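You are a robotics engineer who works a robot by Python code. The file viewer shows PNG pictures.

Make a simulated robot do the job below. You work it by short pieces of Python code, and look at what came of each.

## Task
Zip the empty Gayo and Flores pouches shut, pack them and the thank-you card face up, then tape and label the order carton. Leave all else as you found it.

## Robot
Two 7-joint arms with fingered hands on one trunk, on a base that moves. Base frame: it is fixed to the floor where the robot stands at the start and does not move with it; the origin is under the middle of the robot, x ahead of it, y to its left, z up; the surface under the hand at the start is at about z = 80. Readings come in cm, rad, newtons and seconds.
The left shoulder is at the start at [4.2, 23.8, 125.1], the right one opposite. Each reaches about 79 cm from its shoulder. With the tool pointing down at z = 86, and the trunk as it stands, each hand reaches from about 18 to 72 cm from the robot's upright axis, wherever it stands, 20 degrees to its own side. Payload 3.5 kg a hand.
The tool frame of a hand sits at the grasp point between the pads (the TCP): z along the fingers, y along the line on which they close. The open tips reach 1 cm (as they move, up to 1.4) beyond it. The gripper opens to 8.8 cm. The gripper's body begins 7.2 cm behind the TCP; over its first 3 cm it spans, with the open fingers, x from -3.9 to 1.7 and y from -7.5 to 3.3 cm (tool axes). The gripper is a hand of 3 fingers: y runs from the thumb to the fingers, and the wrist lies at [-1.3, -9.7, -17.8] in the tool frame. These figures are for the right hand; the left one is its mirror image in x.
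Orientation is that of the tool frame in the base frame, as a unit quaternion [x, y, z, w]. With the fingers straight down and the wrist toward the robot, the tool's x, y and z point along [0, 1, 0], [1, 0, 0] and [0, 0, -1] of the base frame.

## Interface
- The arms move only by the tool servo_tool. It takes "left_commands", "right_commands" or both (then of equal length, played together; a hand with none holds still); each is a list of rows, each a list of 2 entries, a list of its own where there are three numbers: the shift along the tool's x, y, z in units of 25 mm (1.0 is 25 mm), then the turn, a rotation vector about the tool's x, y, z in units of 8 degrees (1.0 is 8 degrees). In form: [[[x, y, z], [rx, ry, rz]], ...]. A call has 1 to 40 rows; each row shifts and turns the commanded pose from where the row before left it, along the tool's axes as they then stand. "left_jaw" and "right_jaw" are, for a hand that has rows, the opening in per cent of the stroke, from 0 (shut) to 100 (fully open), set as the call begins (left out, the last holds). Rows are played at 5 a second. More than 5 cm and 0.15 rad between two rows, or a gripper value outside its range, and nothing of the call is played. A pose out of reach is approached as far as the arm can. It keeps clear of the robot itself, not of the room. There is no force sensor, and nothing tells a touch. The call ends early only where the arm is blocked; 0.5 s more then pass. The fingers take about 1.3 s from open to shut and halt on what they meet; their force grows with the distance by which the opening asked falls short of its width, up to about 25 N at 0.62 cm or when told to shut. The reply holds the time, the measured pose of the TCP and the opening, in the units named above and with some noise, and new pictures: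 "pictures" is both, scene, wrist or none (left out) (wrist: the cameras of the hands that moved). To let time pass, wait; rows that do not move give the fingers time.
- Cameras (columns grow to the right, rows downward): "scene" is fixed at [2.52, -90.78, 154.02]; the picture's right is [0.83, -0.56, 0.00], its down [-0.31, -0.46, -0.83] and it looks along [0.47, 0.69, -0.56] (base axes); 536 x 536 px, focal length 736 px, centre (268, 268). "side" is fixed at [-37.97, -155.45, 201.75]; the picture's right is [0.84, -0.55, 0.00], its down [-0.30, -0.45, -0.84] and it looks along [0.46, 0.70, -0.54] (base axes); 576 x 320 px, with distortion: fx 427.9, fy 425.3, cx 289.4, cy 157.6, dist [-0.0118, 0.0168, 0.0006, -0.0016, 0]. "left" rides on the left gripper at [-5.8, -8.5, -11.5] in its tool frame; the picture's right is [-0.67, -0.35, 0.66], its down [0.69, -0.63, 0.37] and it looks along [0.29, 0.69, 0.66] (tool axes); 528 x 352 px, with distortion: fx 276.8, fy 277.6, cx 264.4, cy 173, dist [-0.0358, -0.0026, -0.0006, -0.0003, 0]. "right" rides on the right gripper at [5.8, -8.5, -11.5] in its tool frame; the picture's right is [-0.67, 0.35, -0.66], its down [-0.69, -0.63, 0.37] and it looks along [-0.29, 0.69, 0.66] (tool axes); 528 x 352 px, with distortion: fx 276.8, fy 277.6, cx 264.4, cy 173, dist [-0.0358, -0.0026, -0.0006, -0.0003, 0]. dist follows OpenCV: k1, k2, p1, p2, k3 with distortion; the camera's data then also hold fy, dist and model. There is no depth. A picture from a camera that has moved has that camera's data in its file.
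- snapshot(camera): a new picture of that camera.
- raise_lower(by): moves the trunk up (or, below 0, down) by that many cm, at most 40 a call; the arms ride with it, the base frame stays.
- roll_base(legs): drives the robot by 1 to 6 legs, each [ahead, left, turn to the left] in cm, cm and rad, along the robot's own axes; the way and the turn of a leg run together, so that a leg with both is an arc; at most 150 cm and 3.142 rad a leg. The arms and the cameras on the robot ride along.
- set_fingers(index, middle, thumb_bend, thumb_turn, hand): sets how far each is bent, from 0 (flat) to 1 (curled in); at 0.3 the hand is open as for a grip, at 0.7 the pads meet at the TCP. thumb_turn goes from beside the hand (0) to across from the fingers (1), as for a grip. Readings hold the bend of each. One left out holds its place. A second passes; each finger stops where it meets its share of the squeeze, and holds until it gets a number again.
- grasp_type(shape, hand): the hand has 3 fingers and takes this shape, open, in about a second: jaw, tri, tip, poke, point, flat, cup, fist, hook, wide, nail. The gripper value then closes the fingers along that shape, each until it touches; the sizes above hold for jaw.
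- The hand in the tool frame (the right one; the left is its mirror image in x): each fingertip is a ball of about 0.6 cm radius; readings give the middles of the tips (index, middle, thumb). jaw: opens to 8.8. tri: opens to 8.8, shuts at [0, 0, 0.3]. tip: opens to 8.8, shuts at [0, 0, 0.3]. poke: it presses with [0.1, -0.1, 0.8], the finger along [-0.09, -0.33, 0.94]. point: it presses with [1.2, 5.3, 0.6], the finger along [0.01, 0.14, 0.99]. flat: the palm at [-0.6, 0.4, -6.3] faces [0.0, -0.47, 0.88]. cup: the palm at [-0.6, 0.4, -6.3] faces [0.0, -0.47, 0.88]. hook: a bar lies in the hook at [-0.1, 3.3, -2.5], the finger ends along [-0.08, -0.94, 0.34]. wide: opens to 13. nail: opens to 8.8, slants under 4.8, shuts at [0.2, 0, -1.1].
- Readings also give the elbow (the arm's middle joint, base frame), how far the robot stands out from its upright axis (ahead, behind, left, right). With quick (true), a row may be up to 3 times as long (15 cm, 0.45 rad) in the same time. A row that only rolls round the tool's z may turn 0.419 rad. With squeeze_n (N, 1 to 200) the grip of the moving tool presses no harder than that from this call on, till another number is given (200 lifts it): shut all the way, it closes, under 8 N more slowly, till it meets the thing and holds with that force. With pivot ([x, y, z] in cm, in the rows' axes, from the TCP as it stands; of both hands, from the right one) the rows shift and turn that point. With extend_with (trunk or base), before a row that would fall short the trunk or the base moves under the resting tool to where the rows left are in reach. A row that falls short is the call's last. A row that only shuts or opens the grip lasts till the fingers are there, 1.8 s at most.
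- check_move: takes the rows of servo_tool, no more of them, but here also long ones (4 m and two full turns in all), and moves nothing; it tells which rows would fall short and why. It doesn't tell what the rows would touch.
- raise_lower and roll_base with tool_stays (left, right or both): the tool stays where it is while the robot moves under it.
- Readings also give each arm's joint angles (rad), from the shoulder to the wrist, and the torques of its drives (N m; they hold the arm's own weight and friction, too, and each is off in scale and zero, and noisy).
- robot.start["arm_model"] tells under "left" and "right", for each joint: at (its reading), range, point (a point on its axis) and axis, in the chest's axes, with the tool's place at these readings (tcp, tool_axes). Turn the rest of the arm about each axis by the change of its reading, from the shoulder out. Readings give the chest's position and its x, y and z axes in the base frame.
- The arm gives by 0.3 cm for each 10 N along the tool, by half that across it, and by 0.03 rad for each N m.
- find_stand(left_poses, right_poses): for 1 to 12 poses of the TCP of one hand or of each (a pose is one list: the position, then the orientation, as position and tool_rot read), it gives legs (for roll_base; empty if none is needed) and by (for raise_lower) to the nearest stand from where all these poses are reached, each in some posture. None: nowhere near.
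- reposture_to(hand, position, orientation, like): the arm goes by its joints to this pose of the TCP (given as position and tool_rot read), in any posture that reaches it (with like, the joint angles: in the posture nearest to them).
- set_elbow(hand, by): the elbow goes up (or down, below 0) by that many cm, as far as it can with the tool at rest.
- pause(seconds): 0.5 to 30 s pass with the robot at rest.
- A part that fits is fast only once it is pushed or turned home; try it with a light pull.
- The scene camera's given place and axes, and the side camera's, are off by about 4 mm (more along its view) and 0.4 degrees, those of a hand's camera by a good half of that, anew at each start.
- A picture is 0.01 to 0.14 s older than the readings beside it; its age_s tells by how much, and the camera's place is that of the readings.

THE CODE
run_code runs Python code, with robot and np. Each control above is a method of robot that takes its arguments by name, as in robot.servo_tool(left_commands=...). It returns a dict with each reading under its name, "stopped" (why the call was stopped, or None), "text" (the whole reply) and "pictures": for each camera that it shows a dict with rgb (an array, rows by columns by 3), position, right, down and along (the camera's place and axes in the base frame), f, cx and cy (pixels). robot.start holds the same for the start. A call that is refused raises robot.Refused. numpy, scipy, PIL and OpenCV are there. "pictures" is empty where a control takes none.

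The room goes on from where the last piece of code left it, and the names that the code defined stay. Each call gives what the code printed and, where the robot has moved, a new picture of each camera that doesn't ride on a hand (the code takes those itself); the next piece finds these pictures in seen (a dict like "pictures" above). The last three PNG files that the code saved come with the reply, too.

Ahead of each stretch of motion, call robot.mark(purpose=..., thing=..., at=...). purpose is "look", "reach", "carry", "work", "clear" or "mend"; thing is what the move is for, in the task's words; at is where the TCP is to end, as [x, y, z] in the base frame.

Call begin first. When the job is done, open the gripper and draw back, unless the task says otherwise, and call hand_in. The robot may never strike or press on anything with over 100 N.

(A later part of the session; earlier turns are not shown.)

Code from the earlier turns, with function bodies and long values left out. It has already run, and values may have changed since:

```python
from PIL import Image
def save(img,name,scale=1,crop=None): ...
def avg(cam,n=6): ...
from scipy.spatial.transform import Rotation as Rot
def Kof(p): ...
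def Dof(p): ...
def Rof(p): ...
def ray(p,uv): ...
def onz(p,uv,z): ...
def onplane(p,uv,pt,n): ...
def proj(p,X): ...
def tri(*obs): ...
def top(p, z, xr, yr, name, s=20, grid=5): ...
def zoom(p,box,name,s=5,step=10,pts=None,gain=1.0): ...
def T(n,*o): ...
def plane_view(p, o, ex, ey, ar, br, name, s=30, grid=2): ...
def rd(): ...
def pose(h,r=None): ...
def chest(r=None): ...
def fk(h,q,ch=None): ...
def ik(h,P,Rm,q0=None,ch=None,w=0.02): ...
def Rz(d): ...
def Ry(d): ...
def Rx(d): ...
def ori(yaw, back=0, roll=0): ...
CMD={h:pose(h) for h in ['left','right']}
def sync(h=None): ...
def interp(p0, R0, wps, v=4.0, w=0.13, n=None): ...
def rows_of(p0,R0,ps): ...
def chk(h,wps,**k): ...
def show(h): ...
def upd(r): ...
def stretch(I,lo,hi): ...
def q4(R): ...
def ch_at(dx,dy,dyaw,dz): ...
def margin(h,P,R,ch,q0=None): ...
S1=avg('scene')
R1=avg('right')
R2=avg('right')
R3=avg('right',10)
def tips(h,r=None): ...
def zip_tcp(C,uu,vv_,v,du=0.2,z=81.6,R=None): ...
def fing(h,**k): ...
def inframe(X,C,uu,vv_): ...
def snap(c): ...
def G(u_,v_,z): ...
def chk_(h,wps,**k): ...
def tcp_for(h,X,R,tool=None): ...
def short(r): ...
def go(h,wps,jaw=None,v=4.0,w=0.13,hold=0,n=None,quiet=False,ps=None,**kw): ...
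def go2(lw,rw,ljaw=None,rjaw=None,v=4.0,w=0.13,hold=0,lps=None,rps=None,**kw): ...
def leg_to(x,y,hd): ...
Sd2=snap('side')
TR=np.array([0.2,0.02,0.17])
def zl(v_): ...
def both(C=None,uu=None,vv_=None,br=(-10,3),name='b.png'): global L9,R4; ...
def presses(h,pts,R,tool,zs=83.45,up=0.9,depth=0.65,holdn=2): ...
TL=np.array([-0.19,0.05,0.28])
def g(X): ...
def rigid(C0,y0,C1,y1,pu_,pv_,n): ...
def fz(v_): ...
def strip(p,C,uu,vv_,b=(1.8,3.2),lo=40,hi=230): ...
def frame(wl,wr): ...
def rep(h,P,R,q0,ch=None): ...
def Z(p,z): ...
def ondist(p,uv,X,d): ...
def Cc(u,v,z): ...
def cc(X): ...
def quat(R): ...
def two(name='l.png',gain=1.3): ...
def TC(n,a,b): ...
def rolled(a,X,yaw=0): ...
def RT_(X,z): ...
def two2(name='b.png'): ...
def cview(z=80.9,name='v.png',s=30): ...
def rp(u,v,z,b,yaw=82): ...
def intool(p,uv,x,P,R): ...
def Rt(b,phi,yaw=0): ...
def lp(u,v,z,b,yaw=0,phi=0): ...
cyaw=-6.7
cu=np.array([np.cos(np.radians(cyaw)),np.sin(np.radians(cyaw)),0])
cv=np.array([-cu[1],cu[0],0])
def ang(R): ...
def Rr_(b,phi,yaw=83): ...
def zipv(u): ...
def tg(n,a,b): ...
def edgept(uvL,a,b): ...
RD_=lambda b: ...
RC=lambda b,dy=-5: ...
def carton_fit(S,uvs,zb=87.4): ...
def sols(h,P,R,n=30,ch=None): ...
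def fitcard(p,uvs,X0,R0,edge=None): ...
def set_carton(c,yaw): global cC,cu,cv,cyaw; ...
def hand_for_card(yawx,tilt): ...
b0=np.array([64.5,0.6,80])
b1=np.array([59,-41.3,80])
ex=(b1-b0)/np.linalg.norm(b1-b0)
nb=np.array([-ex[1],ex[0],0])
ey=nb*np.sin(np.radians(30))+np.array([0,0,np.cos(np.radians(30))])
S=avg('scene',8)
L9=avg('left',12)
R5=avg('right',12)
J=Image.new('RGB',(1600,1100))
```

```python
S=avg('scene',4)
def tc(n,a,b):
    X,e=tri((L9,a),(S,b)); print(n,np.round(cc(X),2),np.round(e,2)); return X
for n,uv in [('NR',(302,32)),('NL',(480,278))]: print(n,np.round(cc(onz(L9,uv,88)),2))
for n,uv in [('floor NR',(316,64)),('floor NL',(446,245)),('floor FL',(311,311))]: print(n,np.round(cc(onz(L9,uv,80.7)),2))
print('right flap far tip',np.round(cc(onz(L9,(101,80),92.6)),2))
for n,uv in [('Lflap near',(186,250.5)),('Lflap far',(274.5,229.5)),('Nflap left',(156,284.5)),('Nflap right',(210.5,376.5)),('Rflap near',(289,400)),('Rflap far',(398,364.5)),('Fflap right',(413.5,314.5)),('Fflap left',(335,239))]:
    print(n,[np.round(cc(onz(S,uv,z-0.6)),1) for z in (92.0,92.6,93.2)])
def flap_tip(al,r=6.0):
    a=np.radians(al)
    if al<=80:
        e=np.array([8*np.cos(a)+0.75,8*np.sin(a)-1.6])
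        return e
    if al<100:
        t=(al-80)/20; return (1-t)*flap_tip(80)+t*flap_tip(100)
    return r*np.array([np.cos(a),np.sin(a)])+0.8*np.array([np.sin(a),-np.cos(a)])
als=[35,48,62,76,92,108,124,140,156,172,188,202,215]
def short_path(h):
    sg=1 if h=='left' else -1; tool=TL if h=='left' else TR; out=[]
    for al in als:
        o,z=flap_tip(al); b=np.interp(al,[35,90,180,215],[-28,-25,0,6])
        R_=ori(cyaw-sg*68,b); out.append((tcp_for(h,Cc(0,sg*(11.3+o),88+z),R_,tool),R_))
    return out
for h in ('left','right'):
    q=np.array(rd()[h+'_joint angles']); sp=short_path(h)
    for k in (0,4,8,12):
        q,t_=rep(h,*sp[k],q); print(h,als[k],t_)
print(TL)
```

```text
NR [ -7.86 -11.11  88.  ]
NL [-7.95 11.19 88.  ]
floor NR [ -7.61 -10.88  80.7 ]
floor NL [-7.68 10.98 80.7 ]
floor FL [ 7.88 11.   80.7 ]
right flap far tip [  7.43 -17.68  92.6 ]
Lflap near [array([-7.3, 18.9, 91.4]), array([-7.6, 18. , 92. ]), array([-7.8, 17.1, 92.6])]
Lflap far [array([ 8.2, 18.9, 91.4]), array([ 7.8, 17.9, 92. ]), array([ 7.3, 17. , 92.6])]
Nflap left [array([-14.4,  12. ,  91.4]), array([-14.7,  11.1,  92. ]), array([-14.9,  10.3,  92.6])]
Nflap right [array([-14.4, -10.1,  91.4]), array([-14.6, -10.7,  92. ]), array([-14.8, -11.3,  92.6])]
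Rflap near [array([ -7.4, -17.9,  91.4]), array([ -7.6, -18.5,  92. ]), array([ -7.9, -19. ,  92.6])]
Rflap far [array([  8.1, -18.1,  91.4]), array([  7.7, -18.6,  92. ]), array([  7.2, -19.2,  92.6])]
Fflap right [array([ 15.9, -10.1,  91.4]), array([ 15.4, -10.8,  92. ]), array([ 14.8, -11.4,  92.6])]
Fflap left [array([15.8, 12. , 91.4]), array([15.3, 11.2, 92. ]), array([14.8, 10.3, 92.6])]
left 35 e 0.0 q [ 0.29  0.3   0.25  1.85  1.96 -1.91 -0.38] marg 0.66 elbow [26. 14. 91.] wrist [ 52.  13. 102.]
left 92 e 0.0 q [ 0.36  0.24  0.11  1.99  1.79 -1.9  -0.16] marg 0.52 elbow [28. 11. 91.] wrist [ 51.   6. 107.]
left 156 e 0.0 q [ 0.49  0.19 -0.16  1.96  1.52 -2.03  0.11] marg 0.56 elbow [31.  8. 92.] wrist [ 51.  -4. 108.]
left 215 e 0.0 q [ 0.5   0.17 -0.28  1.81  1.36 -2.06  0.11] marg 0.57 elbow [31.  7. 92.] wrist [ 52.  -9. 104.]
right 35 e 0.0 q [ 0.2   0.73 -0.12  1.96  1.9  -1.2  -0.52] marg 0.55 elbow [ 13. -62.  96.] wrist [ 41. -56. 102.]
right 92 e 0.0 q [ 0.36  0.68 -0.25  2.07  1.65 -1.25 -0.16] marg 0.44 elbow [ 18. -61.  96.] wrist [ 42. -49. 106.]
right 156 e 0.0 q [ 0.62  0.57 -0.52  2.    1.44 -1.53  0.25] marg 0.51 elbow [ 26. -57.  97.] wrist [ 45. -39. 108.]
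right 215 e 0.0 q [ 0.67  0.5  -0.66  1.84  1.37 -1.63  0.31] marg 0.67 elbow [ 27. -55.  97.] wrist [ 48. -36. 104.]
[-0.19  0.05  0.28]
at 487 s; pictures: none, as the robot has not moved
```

```python
robot.mark(purpose='reach',thing='short flaps of the order carton',at=list(map(float,Cc(0,19,91))))
upd(robot.grasp_type(shape='poke',hand='left'))
spL=short_path('left'); spR=short_path('right')
lw=[(Cc(0,11,98),ori(cyaw-72,5),3.5),(spL[0][0]+1.6*cv+[0,0,4.5],spL[0][1],3.0),(spL[0][0]+1.2*cv,spL[0][1],2.0)]
rw=[(spR[0][0]-4*cv+[0,0,3.0],ori(cyaw+55,-24),3.0),(spR[0][0]-1.2*cv,spR[0][1],2.0)]
tl_=chk_('left',lw+spL); tr_=chk_('right',rw+spR); print(tl_,tr_)
if tl_.startswith('every') and tr_.startswith('every'):
    go2(lw,rw)
    robot.mark(purpose='work',thing='short flaps of the order carton',at=list(map(float,spL[-1][0])))
    go2(None,None,lps=interp(*CMD['left'],spL[:5],v=1.3),rps=interp(*CMD['right'],spR[:5],v=1.3))
    S=avg('scene',2); zoom(S,(130,170,430,440),'c.png',s=4,step=20,gain=1.2)
```

```text
every row is in reach every row is in reach
left t 492.2 pos [54.8  -2.41 91.04] err [ 0.07  0.14 -0.17] rot err deg [-0.06 -0.1  -0.15] w 0.01 bend [0.71, 0.93, 1.0, 1.0] tips [[-0.21, 0.05, 0.4], [0.88, -0.23, -3.87], [-0.57, -0.27, -3.31]] 
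  q [0.25, 0.565, 0.07, 1.843, 2.016, -1.573, -0.51] tq [6.97, 6.41, 3.08, 4.4, 0.36, 0.46, 0.1] elbow [25.62, 20.71, 93.4] stopped None
right t 492.2 pos [ 48.3  -42.04  91.1 ] err [ 0.06 -0.02 -0.03] rot err deg [ 0.03  0.06 -0.04] w 0.01 bend [0.71, 0.93, 1.0, 1.0] tips [[0.17, 0.04, 0.3], [-0.65, -0.29, -4.07], [0.48, -0.26, -3.48]] 
  q [0.208, 0.902, -0.209, 1.958, 1.993, -1.028, -0.618] tq [5.92, 4.58, 5.81, 3.46, 0.4, 0.35, -0.01] elbow [12.9, -65.02, 99.57] stopped None
left t 494.5 pos [53.58 -9.97 94.26] err [ 0.12  0.29 -0.11] rot err deg [-0.11  0.28  0.15] w 0.01 bend [0.71, 0.93, 1.0, 1.0] tips [[-0.2, -0.04, 0.18], [0.88, -0.23, -3.87], [-0.57, -0.27, -3.31]] 
  q [0.363, 0.529, -0.094, 2.0, 1.789, -1.522, -0.22] tq [7.83, 4.62, 2.71, 4.43, 0.45, 0.73, 0.06] elbow [29.01, 18.72, 93.79] stopped None
right t 494.5 pos [ 49.62 -34.31  94.29] err [0.11 0.01 0.  ] rot err deg [-0.11 -0.04 -0.08] w 0.01 bend [0.72, 0.93, 1.0, 1.0] tips [[0.19, -0.22, 0.15], [-0.65, -0.29, -4.07], [0.48, -0.26, -3.48]] 
  q [0.428, 0.878, -0.407, 2.091, 1.655, -0.995, -0.182] tq [6.51, 2.95, 6.0, 3.7, 0.49, 0.46, 0.06] elbow [18.78, -64.15, 99.81] stopped None
at 495 s; pictures: scene, side, c.png
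```

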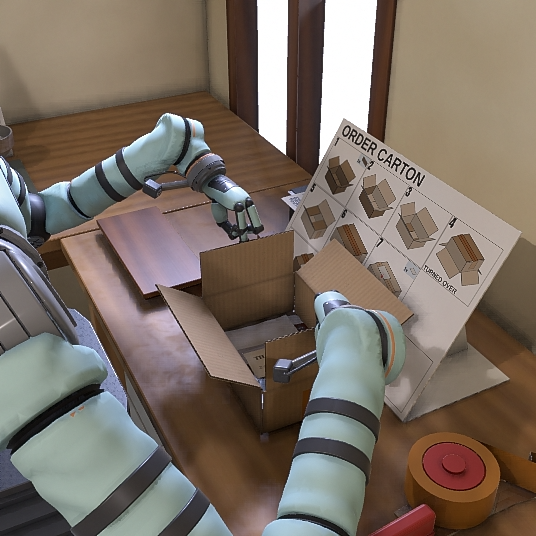

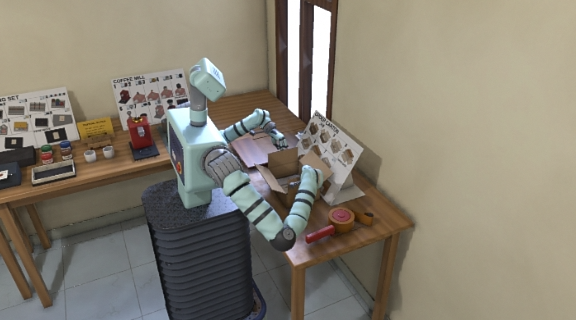

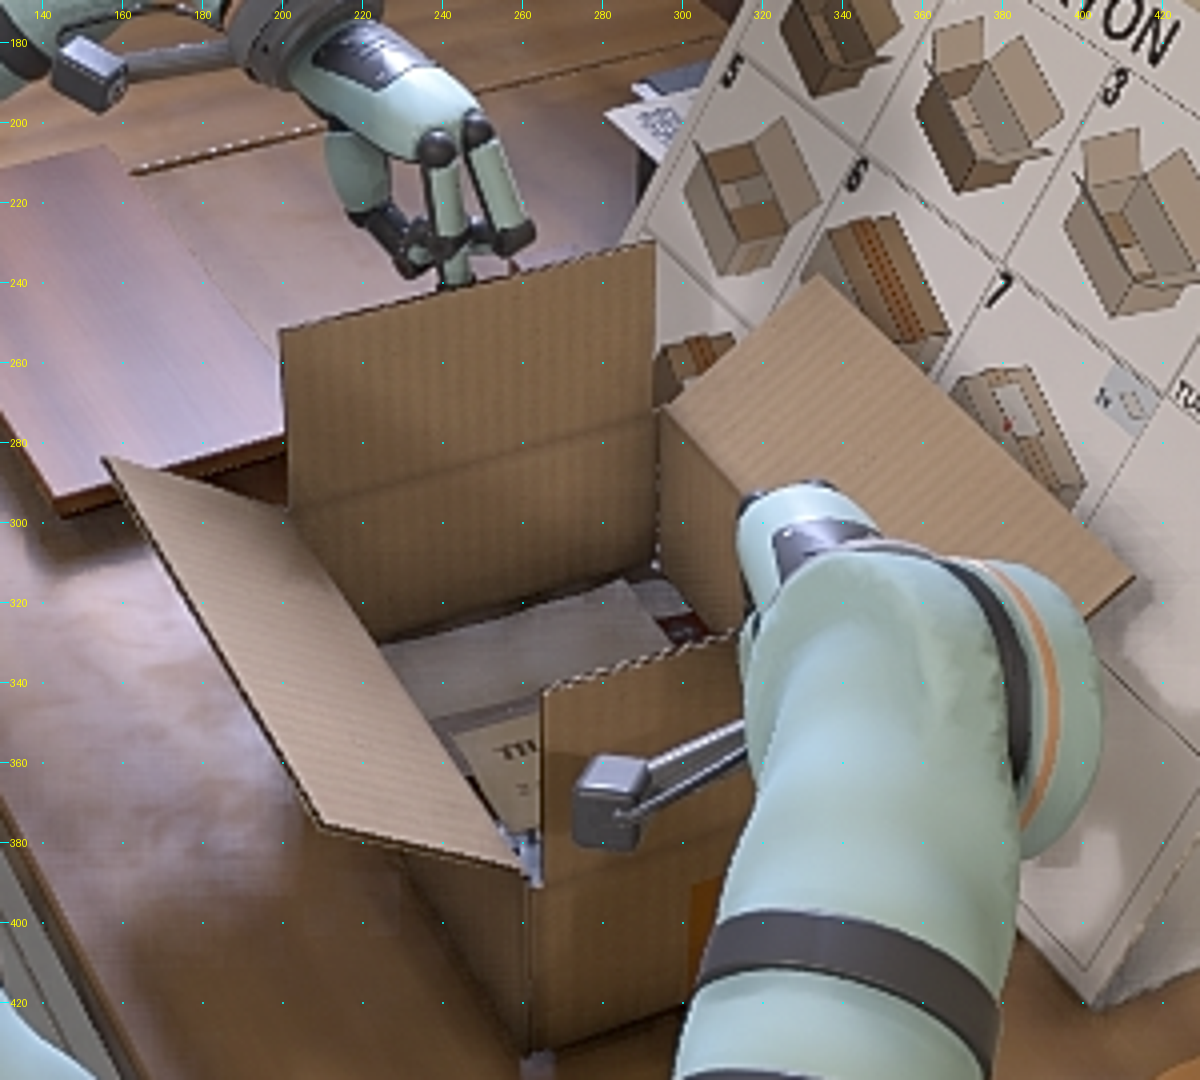

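```python
go2(None,None,lps=interp(*CMD['left'],spL[5:],v=1.7),rps=interp(*CMD['right'],spR[5:],v=1.7),hold=1)
Sa=snap('scene')
go2(None,None,lps=interp(*CMD['left'],[spL[10],spL[8]],v=1.7),rps=interp(*CMD['right'],[spR[10],spR[8]],v=1.7))
S=avg('scene',2); L9=snap('left'); R4=snap('right'); two()
J=Image.new('RGB',(1600,1080)); J.paste(zoom(Sa,(170,170,370,440),None,s=4,step=20,gain=1.2),(0,0)); J.paste(zoom(S,(170,170,370,440),None,s=4,step=20,gain=1.2),(800,0)); J.save('c.png')
```

```text
left t 498.1 pos [ 52.65 -16.19  85.71] err [0.15 0.2  0.21] rot err deg [-0.35 -0.01 -0.07] w 0.01 bend [0.7, 0.93, 1.0, 1.0] tips [[-0.13, 0.4, 0.44], [0.88, -0.23, -3.87], [-0.57, -0.27, -3.31]] 
  q [0.618, 0.447, -0.538, 1.833, 1.431, -1.747, 0.188] tq [8.78, 3.29, 3.37, 3.46, -0.18, 0.0, -0.01] elbow [35.06, 13.63, 95.39] stopped None
right t 498.1 pos [ 50.6  -28.1   85.34] err [ 0.05  0.15 -0.05] rot err deg [-0.07  0.    0.05] w 0.01 bend [0.74, 0.93, 1.0, 1.0] tips [[0.33, -0.57, 0.03], [-0.65, -0.29, -4.07], [0.48, -0.26, -3.48]] 
  q [0.805, 0.654, -0.857, 1.862, 1.398, -1.424, 0.358] tq [8.31, 2.18, 6.02, 3.26, -0.09, 0.0, 0.02] elbow [29.37, -57.77, 100.73] stopped None
left t 499.6 pos [ 52.63 -16.04  91.48] err [0.11 0.08 0.04] rot err deg [-0.14  0.03  0.05] w 0.01 bend [0.72, 0.93, 1.0, 1.0] tips [[-0.22, -0.12, 0.15], [0.88, -0.23, -3.87], [-0.57, -0.27, -3.31]] 
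  q [0.571, 0.489, -0.391, 1.974, 1.539, -1.676, 0.141] tq [9.6, 2.86, 2.96, 3.56, 0.14, 0.37, 0.06] elbow [34.27, 15.34, 95.36] stopped None
right t 499.6 pos [ 50.64 -28.45  91.32] err [ 0.14  0.05 -0.02] rot err deg [-0.   -0.02 -0.21] w 0.01 bend [0.72, 0.93, 1.0, 1.0] tips [[0.22, -0.24, 0.18], [-0.65, -0.29, -4.07], [0.48, -0.26, -3.48]] 
  q [0.73, 0.744, -0.698, 2.019, 1.436, -1.297, 0.286] tq [8.77, 2.46, 5.91, 3.78, 0.0, 0.19, 0.09] elbow [26.99, -60.4, 101.31] stopped None
at 500 s; pictures: scene, side, l.png, c.png
```

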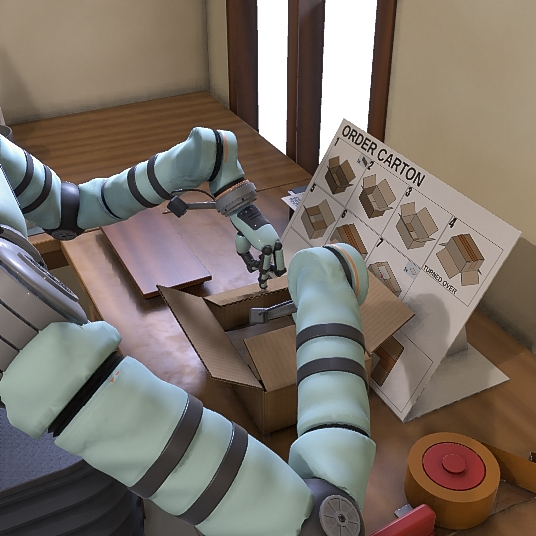

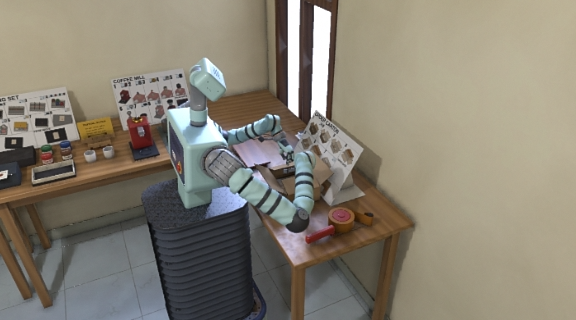

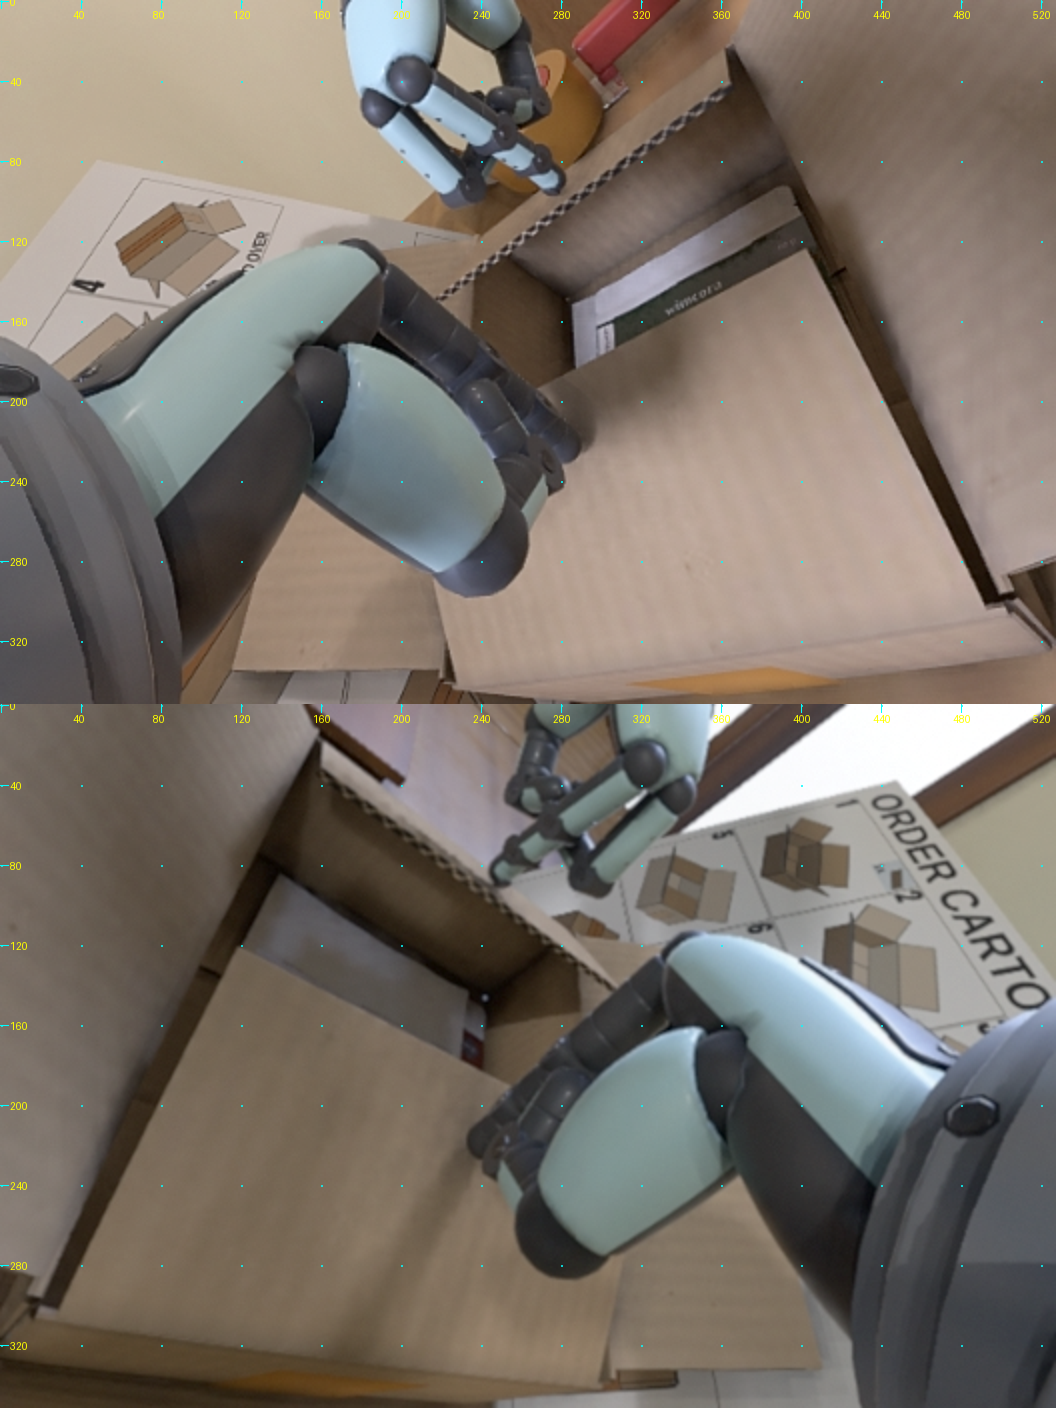

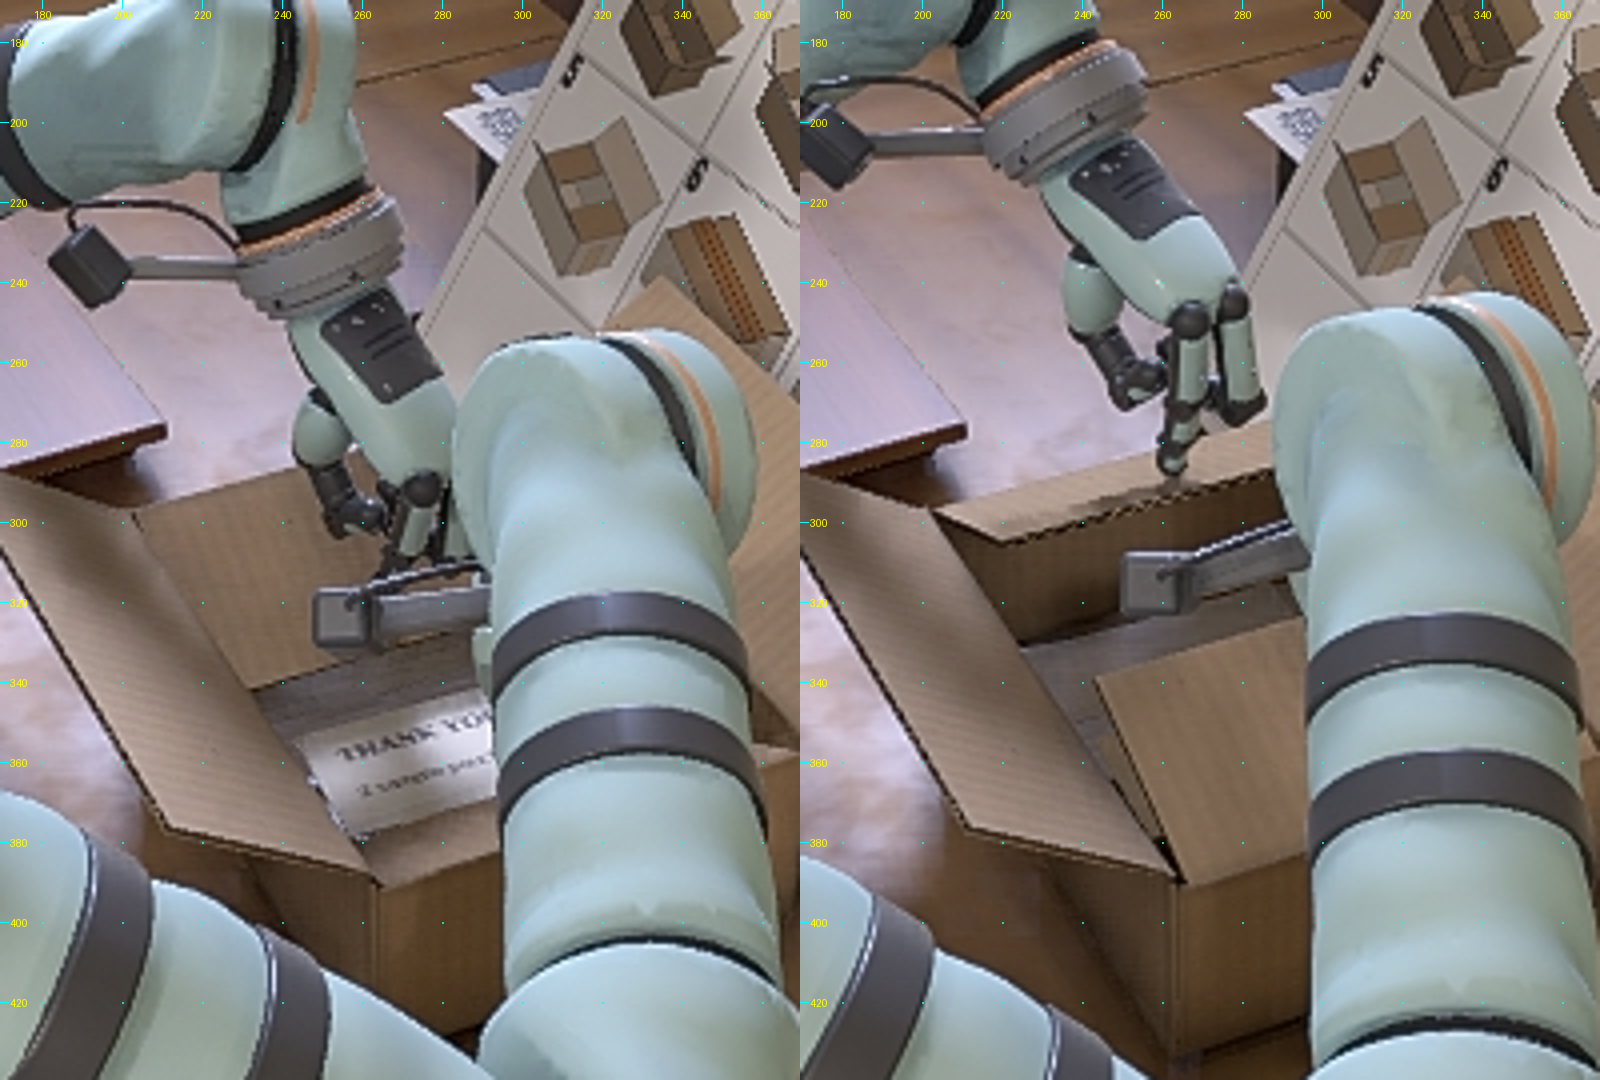

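```python
def flapang(X,sg): 
    c=cc(X); return np.round(c,2), round(np.degrees(np.arctan2(c[2]-88,sg*c[1]-11.2))%360,1), round(np.hypot(c[2]-88,sg*c[1]-11.2),2)
print('left flap',flapang(tri((L9,(404,123)),(R4,(168,38)))[0],1))
print('right flap',flapang(tri((L9,(365,43)),(R4,(117,121)))[0],-1))
print([np.round(cc(tips(h)[0]),2) for h in ('left','right')])
J=Image.new('RGB',(1400,700)); J.paste(zoom(L9,(230,55,330,125),None,s=7,step=10),(0,0)); J.paste(zoom(R4,(200,50,300,120),None,s=7,step=10),(700,0)); J.save('a.png')
```

```text
left flap (array([-7.23,  3.98, 91.24]), np.float64(155.8), np.float64(7.92))
right flap (array([-7.4 , -3.82, 90.96]), np.float64(158.2), np.float64(7.95))
[array([-0.  ,  6.4 , 91.32]), array([ 0.02, -6.3 , 91.11])]
at 500 s; pictures: a.png
```

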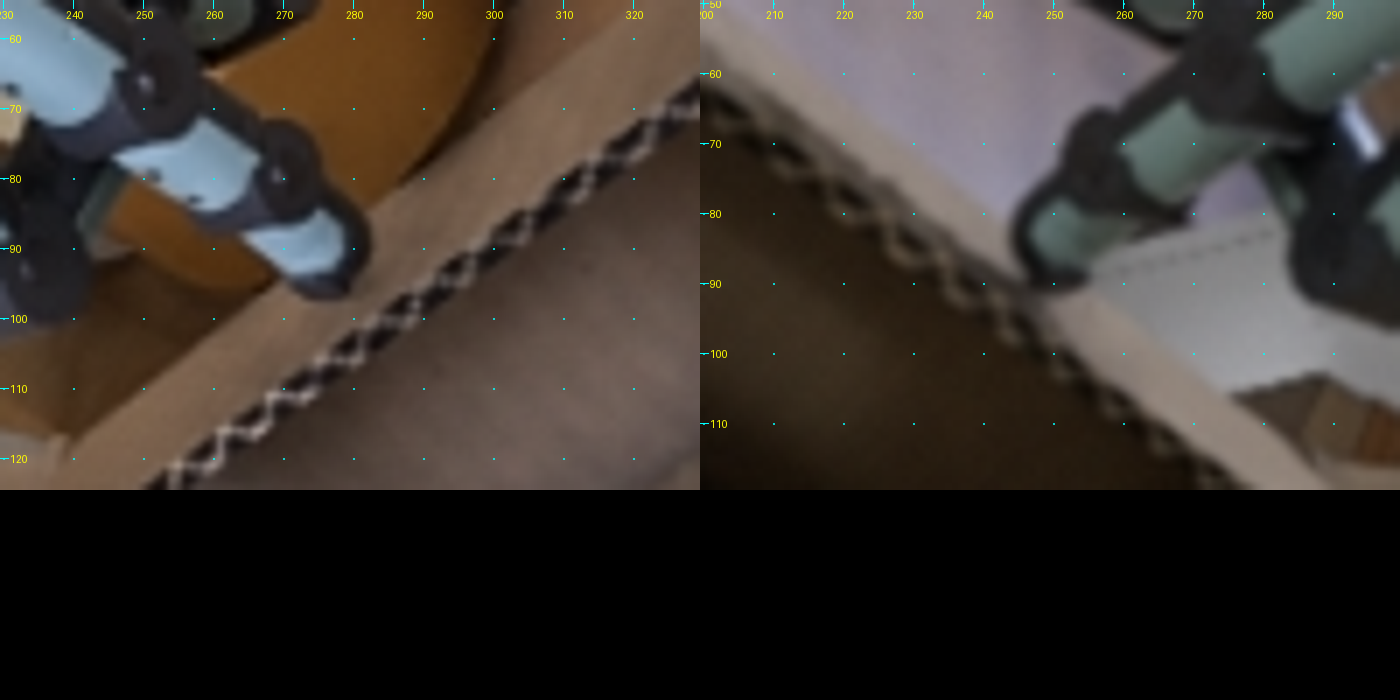

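```python
robot.mark(purpose='work',thing='short flaps of the order carton',at=list(map(float,spL[6][0])))
go('left',[spL[7],(spL[6][0]+[0,0,0.6],spL[6][1])],v=1.5,hold=1,quiet=True)
L9=snap('left'); R4=snap('right'); two()
```

```text
at 502 s; pictures: scene, side, l.png
```

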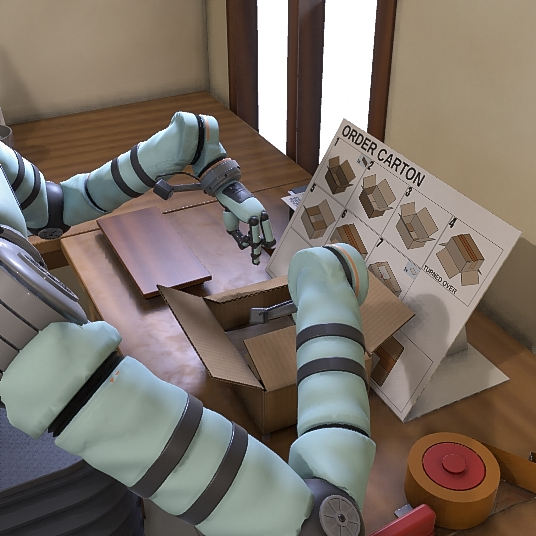

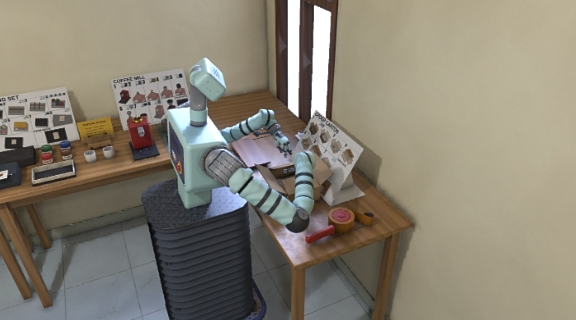

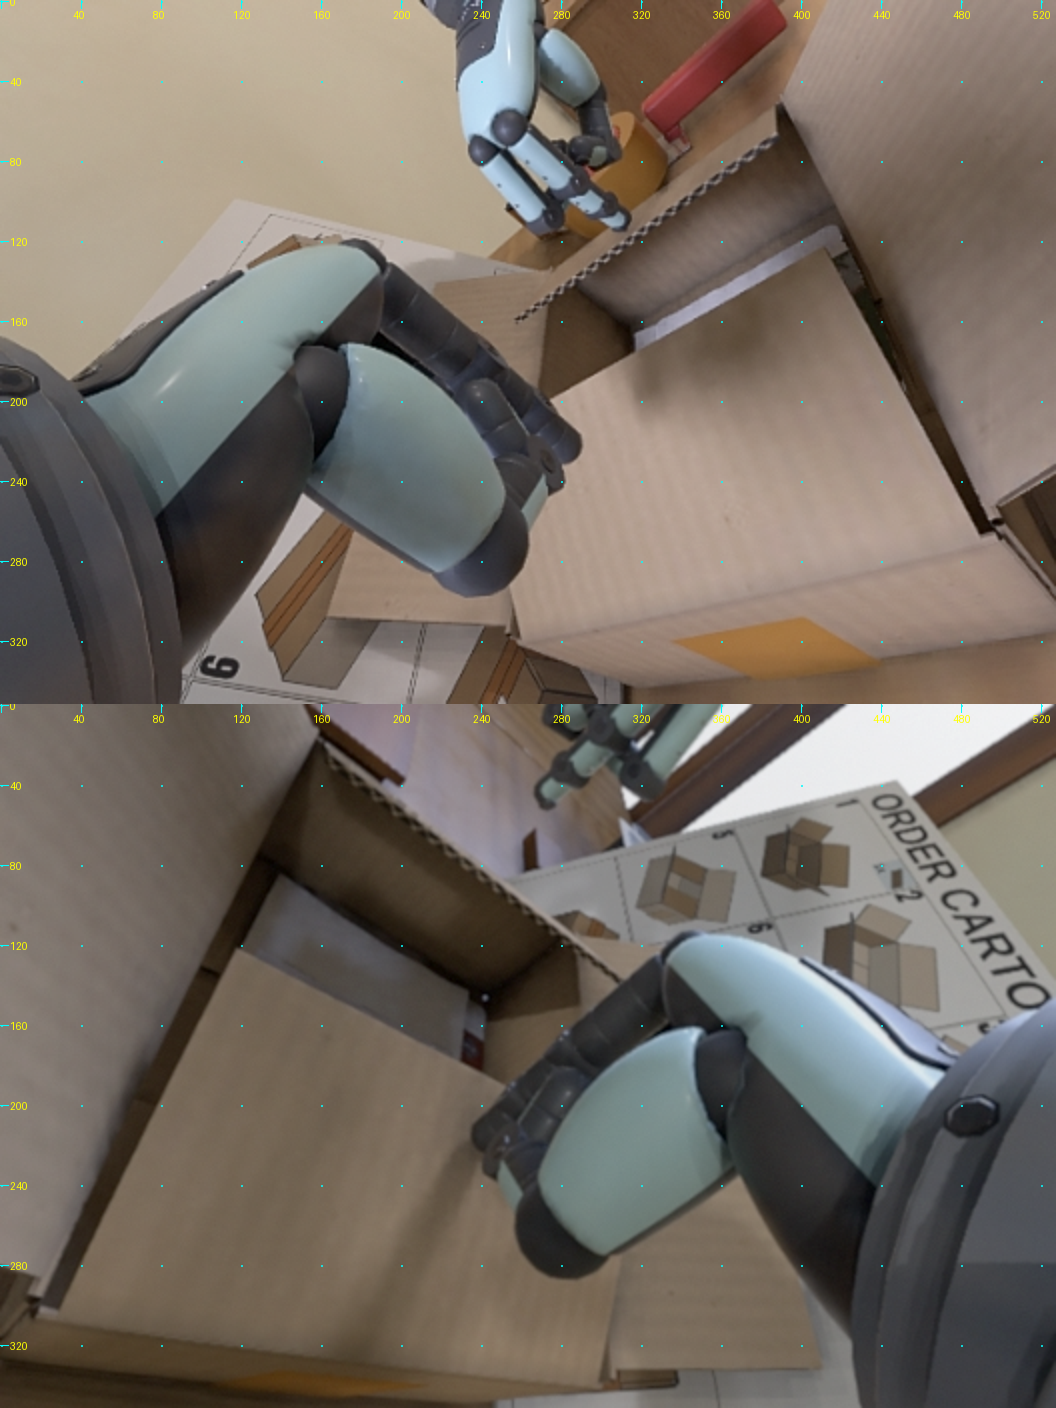

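```python
def sp_pose(h,al,b):
    sg=1 if h=='left' else -1; tool=TL if h=='left' else TR
    o,z=flap_tip(al); R_=ori(cyaw-sg*68,b); return (tcp_for(h,Cc(0,sg*(11.3+o),88+z),R_,tool),R_)
seq=[(156,-7),(172,-2),(188,2),(204,6),(220,11),(233,14)]
lps=interp(*CMD['left'],[sp_pose('left',*s_) for s_ in seq],v=1.7)
rps=interp(*CMD['right'],[sp_pose('right',*s_) for s_ in seq[1:]],v=1.7); rps=[CMD['right']]*(len(lps)-len(rps))+rps
robot.mark(purpose='work',thing='short flaps of the order carton',at=list(map(float,lps[-1][0])))
go2(None,None,lps=lps,rps=rps,hold=2)
La=snap('left'); Ra=snap('right')
seq=[(210,7),(185,0),(160,-3)]
lw=[sp_pose('left',*s_) for s_ in seq]; rw=[sp_pose('right',*s_) for s_ in seq]
lw.append((lw[-1][0]+[0,0,3]+1*cv,lw[-1][1])); rw.append((rw[-1][0]+[0,0,3]-1*cv,rw[-1][1]))
go2(lw,rw,v=2.5)
L9=snap('left'); R4=snap('right'); two()
J=Image.new('RGB',(1056,352)); J.paste(Image.fromarray(La['rgb']),(0,0)); J.paste(Image.fromarray(Ra['rgb']),(528,0)); J.save('a.png')
```

```text
left t 504.0 pos [ 52.72 -15.13  83.97] err [ 0.03  0.19 -0.  ] rot err deg [-0.12 -0.16 -0.13] w 0.01 bend [0.71, 0.93, 1.0, 1.0] tips [[-0.22, 0.02, 0.29], [0.88, -0.23, -3.87], [-0.57, -0.27, -3.31]] 
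  q [0.679, 0.454, -0.613, 1.768, 1.447, -1.84, 0.267] tq [9.6, 3.58, 3.51, 3.29, -0.27, -0.06, 0.01] elbow [36.29, 12.8, 96.29] stopped None
right t 504.0 pos [ 50.5  -29.49  83.78] err [ 0.12 -0.15 -0.08] rot err deg [ 0.15 -0.03  0.07] w 0.01 bend [0.7, 0.93, 1.0, 1.0] tips [[0.06, 0.3, 0.3], [-0.65, -0.29, -4.07], [0.48, -0.26, -3.48]] 
  q [0.869, 0.642, -0.927, 1.798, 1.45, -1.524, 0.414] tq [8.71, 2.74, 6.31, 3.23, -0.3, -0.05, -0.06] elbow [31.06, -56.98, 102.27] stopped None
left t 506.2 pos [ 52.97 -15.1   94.05] err [ 0.32  0.25 -0.03] rot err deg [-0.21 -0.15  0.03] w 0.01 bend [0.71, 0.93, 1.0, 1.0] tips [[-0.22, 0.02, 0.29], [0.88, -0.23, -3.87], [-0.57, -0.27, -3.31]] 
  q [0.668, 0.562, -0.419, 1.995, 1.63, -1.751, 0.269] tq [10.18, 3.36, 3.74, 3.19, 0.12, 0.4, 0.04] elbow [36.58, 16.32, 97.86] stopped None
right t 506.2 pos [ 50.55 -29.26  93.94] err [ 0.18  0.01 -0.03] rot err deg [ 0.03 -0.24 -0.07] w 0.01 bend [0.71, 0.93, 1.0, 1.0] tips [[0.2, -0.04, 0.27], [-0.65, -0.29, -4.07], [0.48, -0.26, -3.48]] 
  q [0.827, 0.794, -0.714, 2.044, 1.534, -1.389, 0.384] tq [9.5, 2.17, 6.71, 2.56, 0.15, 0.2, 0.03] elbow [28.99, -60.85, 103.97] stopped None
at 506 s; pictures: scene, side, l.png, a.png
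```

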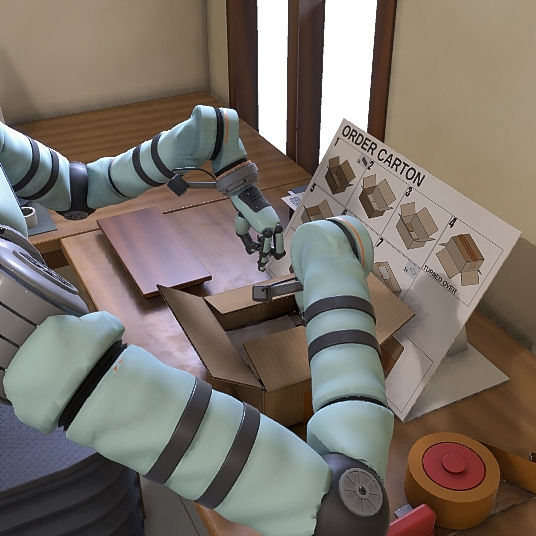

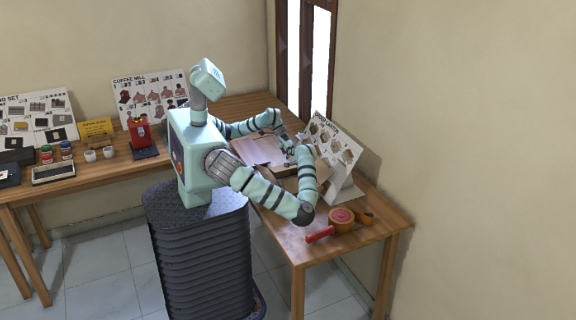

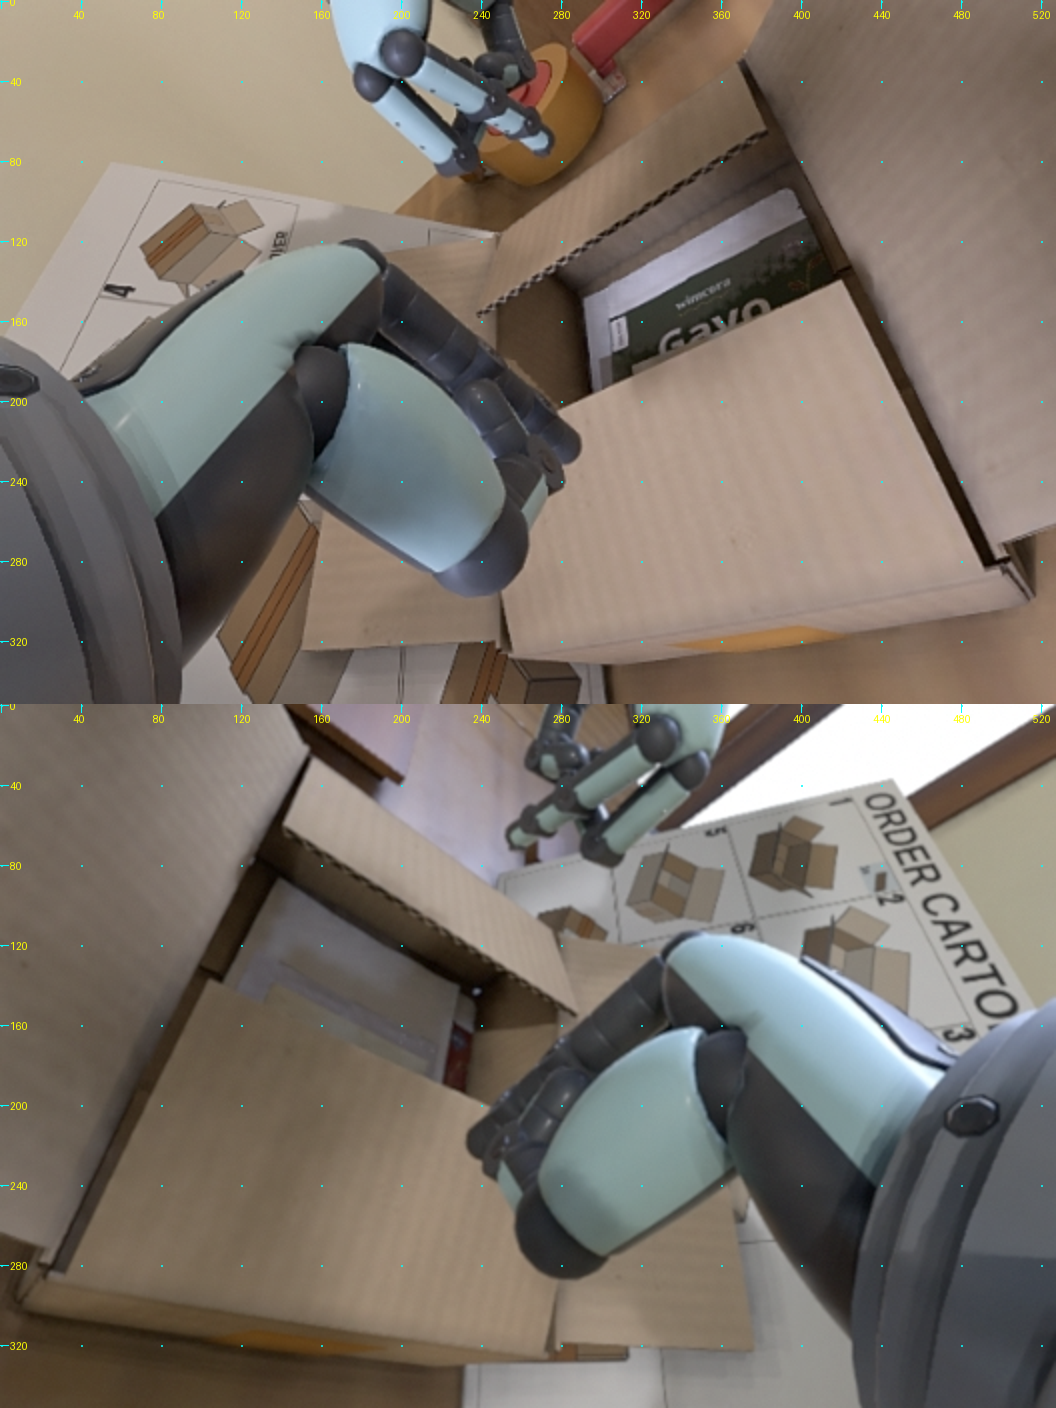

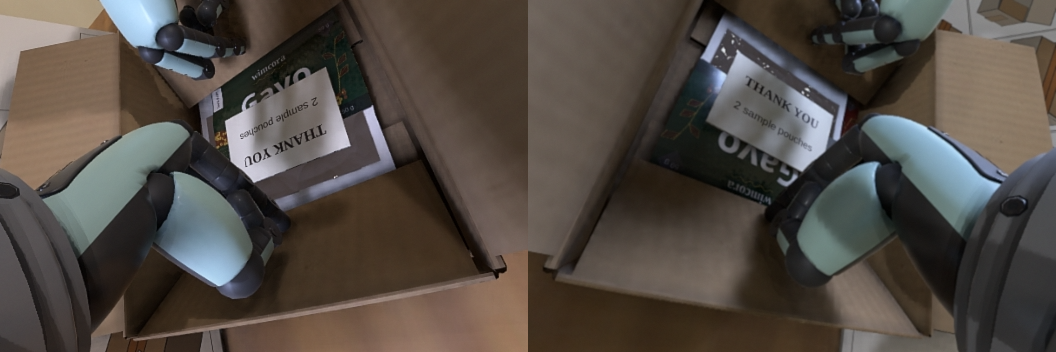

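```python
print('left flap',flapang(tri((L9,(422,141)),(R4,(141,61)))[0],1))
print('right flap',flapang(tri((L9,(382,64)),(R4,(103,137)))[0],-1))
print('far flap right tip',np.round(cc(tri((L9,(170,122)),(R4,(376,322)))[0]),2),'left tip',np.round(cc(onz(L9,(151,324),92.6)),2), np.round(cc(onz(R4,(376,322),92.6)),2))
print('hinges',[np.round(cc(onz(L9,uv,88.1)),2) for uv in [(370,30),(249,116),(252,322),(503,272)]])
def lf_pose(h,al,v0=5.0):
    sg=1 if h=='left' else -1; tool=TL if h=='left' else TR
    o,z=flap_tip(al,r=5.8)
    if al<60: z+=0.45*(60-al)/25
    yw=np.interp(al,[35,100,180],[92,85,70]); b=np.interp(al,[35,180],[-8,-5])
    lean=np.interp(al,[35,70,110,180],[-6,0,12,4])   # >0: hand leans outward, away from the seam
    R_=ori(cyaw-sg*yw,b); R_=Rot.from_rotvec(np.radians(lean)*sg*cv).as_matrix()@R_
    return (tcp_for(h,Cc(sg*(8.0+o),sg*v0,88.15+z),R_,tool),R_)
alsL=[35,48,62,76,92,108,124,140,156,170,181]
for h in ('left','right'):
    q=np.array(rd()[h+'_joint angles'])
    for al in (35,92,140,181):
        P_,R_=lf_pose(h,al); q,t_=rep(h,P_,R_,q); print(h,al,np.round(cc(P_),1),np.round(cc(P_+R_@[0,0,-6]),1),t_)
print(cc(b0),cc(b1))
```

```text
left flap (array([-7.57,  3.7 , 90.19]), np.float64(163.7), np.float64(7.82))
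right flap (array([-7.51, -3.56, 90.38]), np.float64(162.7), np.float64(8.0))
far flap right tip [ 14.47 -10.44  93.92] left tip [15.45 10.72 92.6 ] [ 14.85 -10.4   92.6 ]
hinges [array([ -7.46, -11.24,  88.1 ]), array([  8.39, -11.55,  88.1 ]), array([ 8.26, 10.98, 88.1 ]), array([-8.07, 10.78, 88.1 ])]
left 35 [15.5  5.1 91.9] [14.9  5.9 97.8] e 0.0 q [ 1.06  0.28 -0.29  0.96  1.79 -1.76 -0.72] marg 0.68 elbow [ 44.   4. 104.] wrist [ 69.  -8. 108.]
left 92 [ 8.9  5.1 94.5] [  9.6   5.8 100.5] e 0.0 q [ 0.98  0.4  -0.41  1.3   1.96 -1.85 -0.22] marg 0.81 elbow [ 43.   9. 103.] wrist [ 65.  -7. 111.]
left 140 [ 4.3  5.1 92.7] [ 5.   5.7 98.7] e 0.0 q [ 0.82  0.46 -0.44  1.6   1.84 -1.78  0.02] marg 0.86 elbow [ 40.  12. 100.] wrist [ 60.  -7. 109.]
left 181 [ 2.4  5.1 89.1] [ 2.6  5.6 95.1] e 0.0 q [ 0.66  0.44 -0.44  1.76  1.57 -1.68  0.07] marg 0.75 elbow [36. 13. 96.] wrist [ 55.  -7. 106.]
right 35 [-15.1  -5.   91.7] [-14.4  -5.9  97.6] e 0.0 q [ 0.63  0.81 -0.78  2.32  1.67 -1.34  0.14] marg 0.19 elbow [ 24. -62. 101.] wrist [ 37. -37. 108.]
right 92 [-8.5 -5.1 94.5] [ -9.3  -5.8 100.4] e 0.0 q [ 0.71  0.8  -0.72  2.3   1.52 -1.37  0.2 ] marg 0.21 elbow [ 26. -62. 102.] wrist [ 39. -37. 111.]
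right 140 [-3.9 -5.1 92.7] [-4.9 -5.7 98.6] e 0.0 q [ 0.69  0.75 -0.71  2.19  1.37 -1.34  0.22] marg 0.32 elbow [ 26. -60. 101.] wrist [ 41. -37. 109.]
right 181 [-2.  -5.1 89. ] [-2.6 -5.6 95. ] e 0.0 q [ 0.65  0.69 -0.73  2.07  1.29 -1.31  0.27] marg 0.44 elbow [ 26. -59.  99.] wrist [ 43. -37. 106.]
[ 9.23 24.74 80.  ] [ 10.65 -17.5   80.  ]
at 506 s; pictures: none, as the robot has not moved
```

```python
def lf_pose(h,al):
    hs=1 if h=='left' else -1; sg=-hs; tool=TL if h=='left' else TR      # sg: +1 far flap
    o,z=flap_tip(al,r=5.8); hinge=8.2
    if al<60: z+=0.5*(60-al)/25; o+=0.1
    yw=np.interp(al,[35,100,180],[92 if h=='right' else 80,84,78]); b=-6
    lean=np.interp(al,[35,70,110,180],[-6 if h=='right' else 0,0,12,12])
    R_=ori(cyaw-hs*yw,b); R_=Rot.from_rotvec(np.radians(lean)*sg*cv).as_matrix()@R_
    return (tcp_for(h,Cc(sg*(hinge+o)+(0.1 if sg>0 else 0.1),hs*2.8,88.15+z),R_,tool),R_)
aL=lf_pose('left',35); aR=lf_pose('right',35)
print(cc(aL[0]),cc(aR[0]))
lw=[(Cc(-8,5,96.5),ori(cyaw-75,-5),3.0),(aL[0]-0.9*cu+[0,0,3.5],aL[1],3.0),(aL[0]-0.8*cu+[0,0,0.3],aL[1],1.3),(aL[0],aL[1],0.6)]
rw=[(Cc(8,-5,96.5),ori(cyaw+80,-5),3.0),(aR[0]+0.45*cu+[0,0,3.5],aR[1],3.0),(aR[0]+0.3*cu+[0,0,0.8],aR[1],1.1),(aR[0],aR[1],0.6)]
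seq=[48,62,76,92,104]
pl_=[lf_pose('left',a) for a in seq]; pr_=[lf_pose('right',a) for a in seq]
tl_=chk_('left',lw+pl_); tr_=chk_('right',rw+pr_); print(tl_,tr_)
if tl_.startswith('every') and tr_.startswith('every'):
    robot.mark(purpose='reach',thing='long flaps of the order carton',at=list(map(float,aR[0])))
    go2(lw[:2],rw[:2])
    R4=snap('right'); L9=snap('left'); two(); print(cc(tips('right')[0]))
```

```text
[-15.33   2.91  91.91] [15.89 -2.83 91.83]
every row is in reach every row is in reach
left t 508.0 pos [ 35.91 -16.74  95.39] err [ 0.1   0.04 -0.02] rot err deg [-0.07 -0.08  0.09] w 0.01 bend [0.71, 0.93, 1.0, 1.0] tips [[-0.22, 0.02, 0.29], [0.88, -0.23, -3.87], [-0.57, -0.27, -3.31]] 
  q [0.513, 0.585, -0.581, 2.512, 1.597, -1.813, 0.518] tq [7.28, 3.27, 2.87, 2.7, 0.07, 0.42, 0.04] elbow [32.75, 17.78, 95.59] stopped None
right t 508.0 pos [ 67.27 -27.73  95.19] err [ 0.27  0.03 -0.14] rot err deg [-0.12  0.15  0.31] w 0.01 bend [0.71, 0.93, 1.0, 1.0] tips [[0.28, -0.25, 0.18], [-0.65, -0.29, -4.07], [0.54, -0.32, -3.27]] 
  q [1.196, 0.422, -0.632, 1.025, 1.941, -1.524, -0.606] tq [12.83, 2.47, 5.22, 4.03, 0.41, 0.26, 0.1] elbow [38.61, -49.6, 108.43] stopped None
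[16.34 -3.   94.96]
at 508 s; pictures: scene, side, l.png
```

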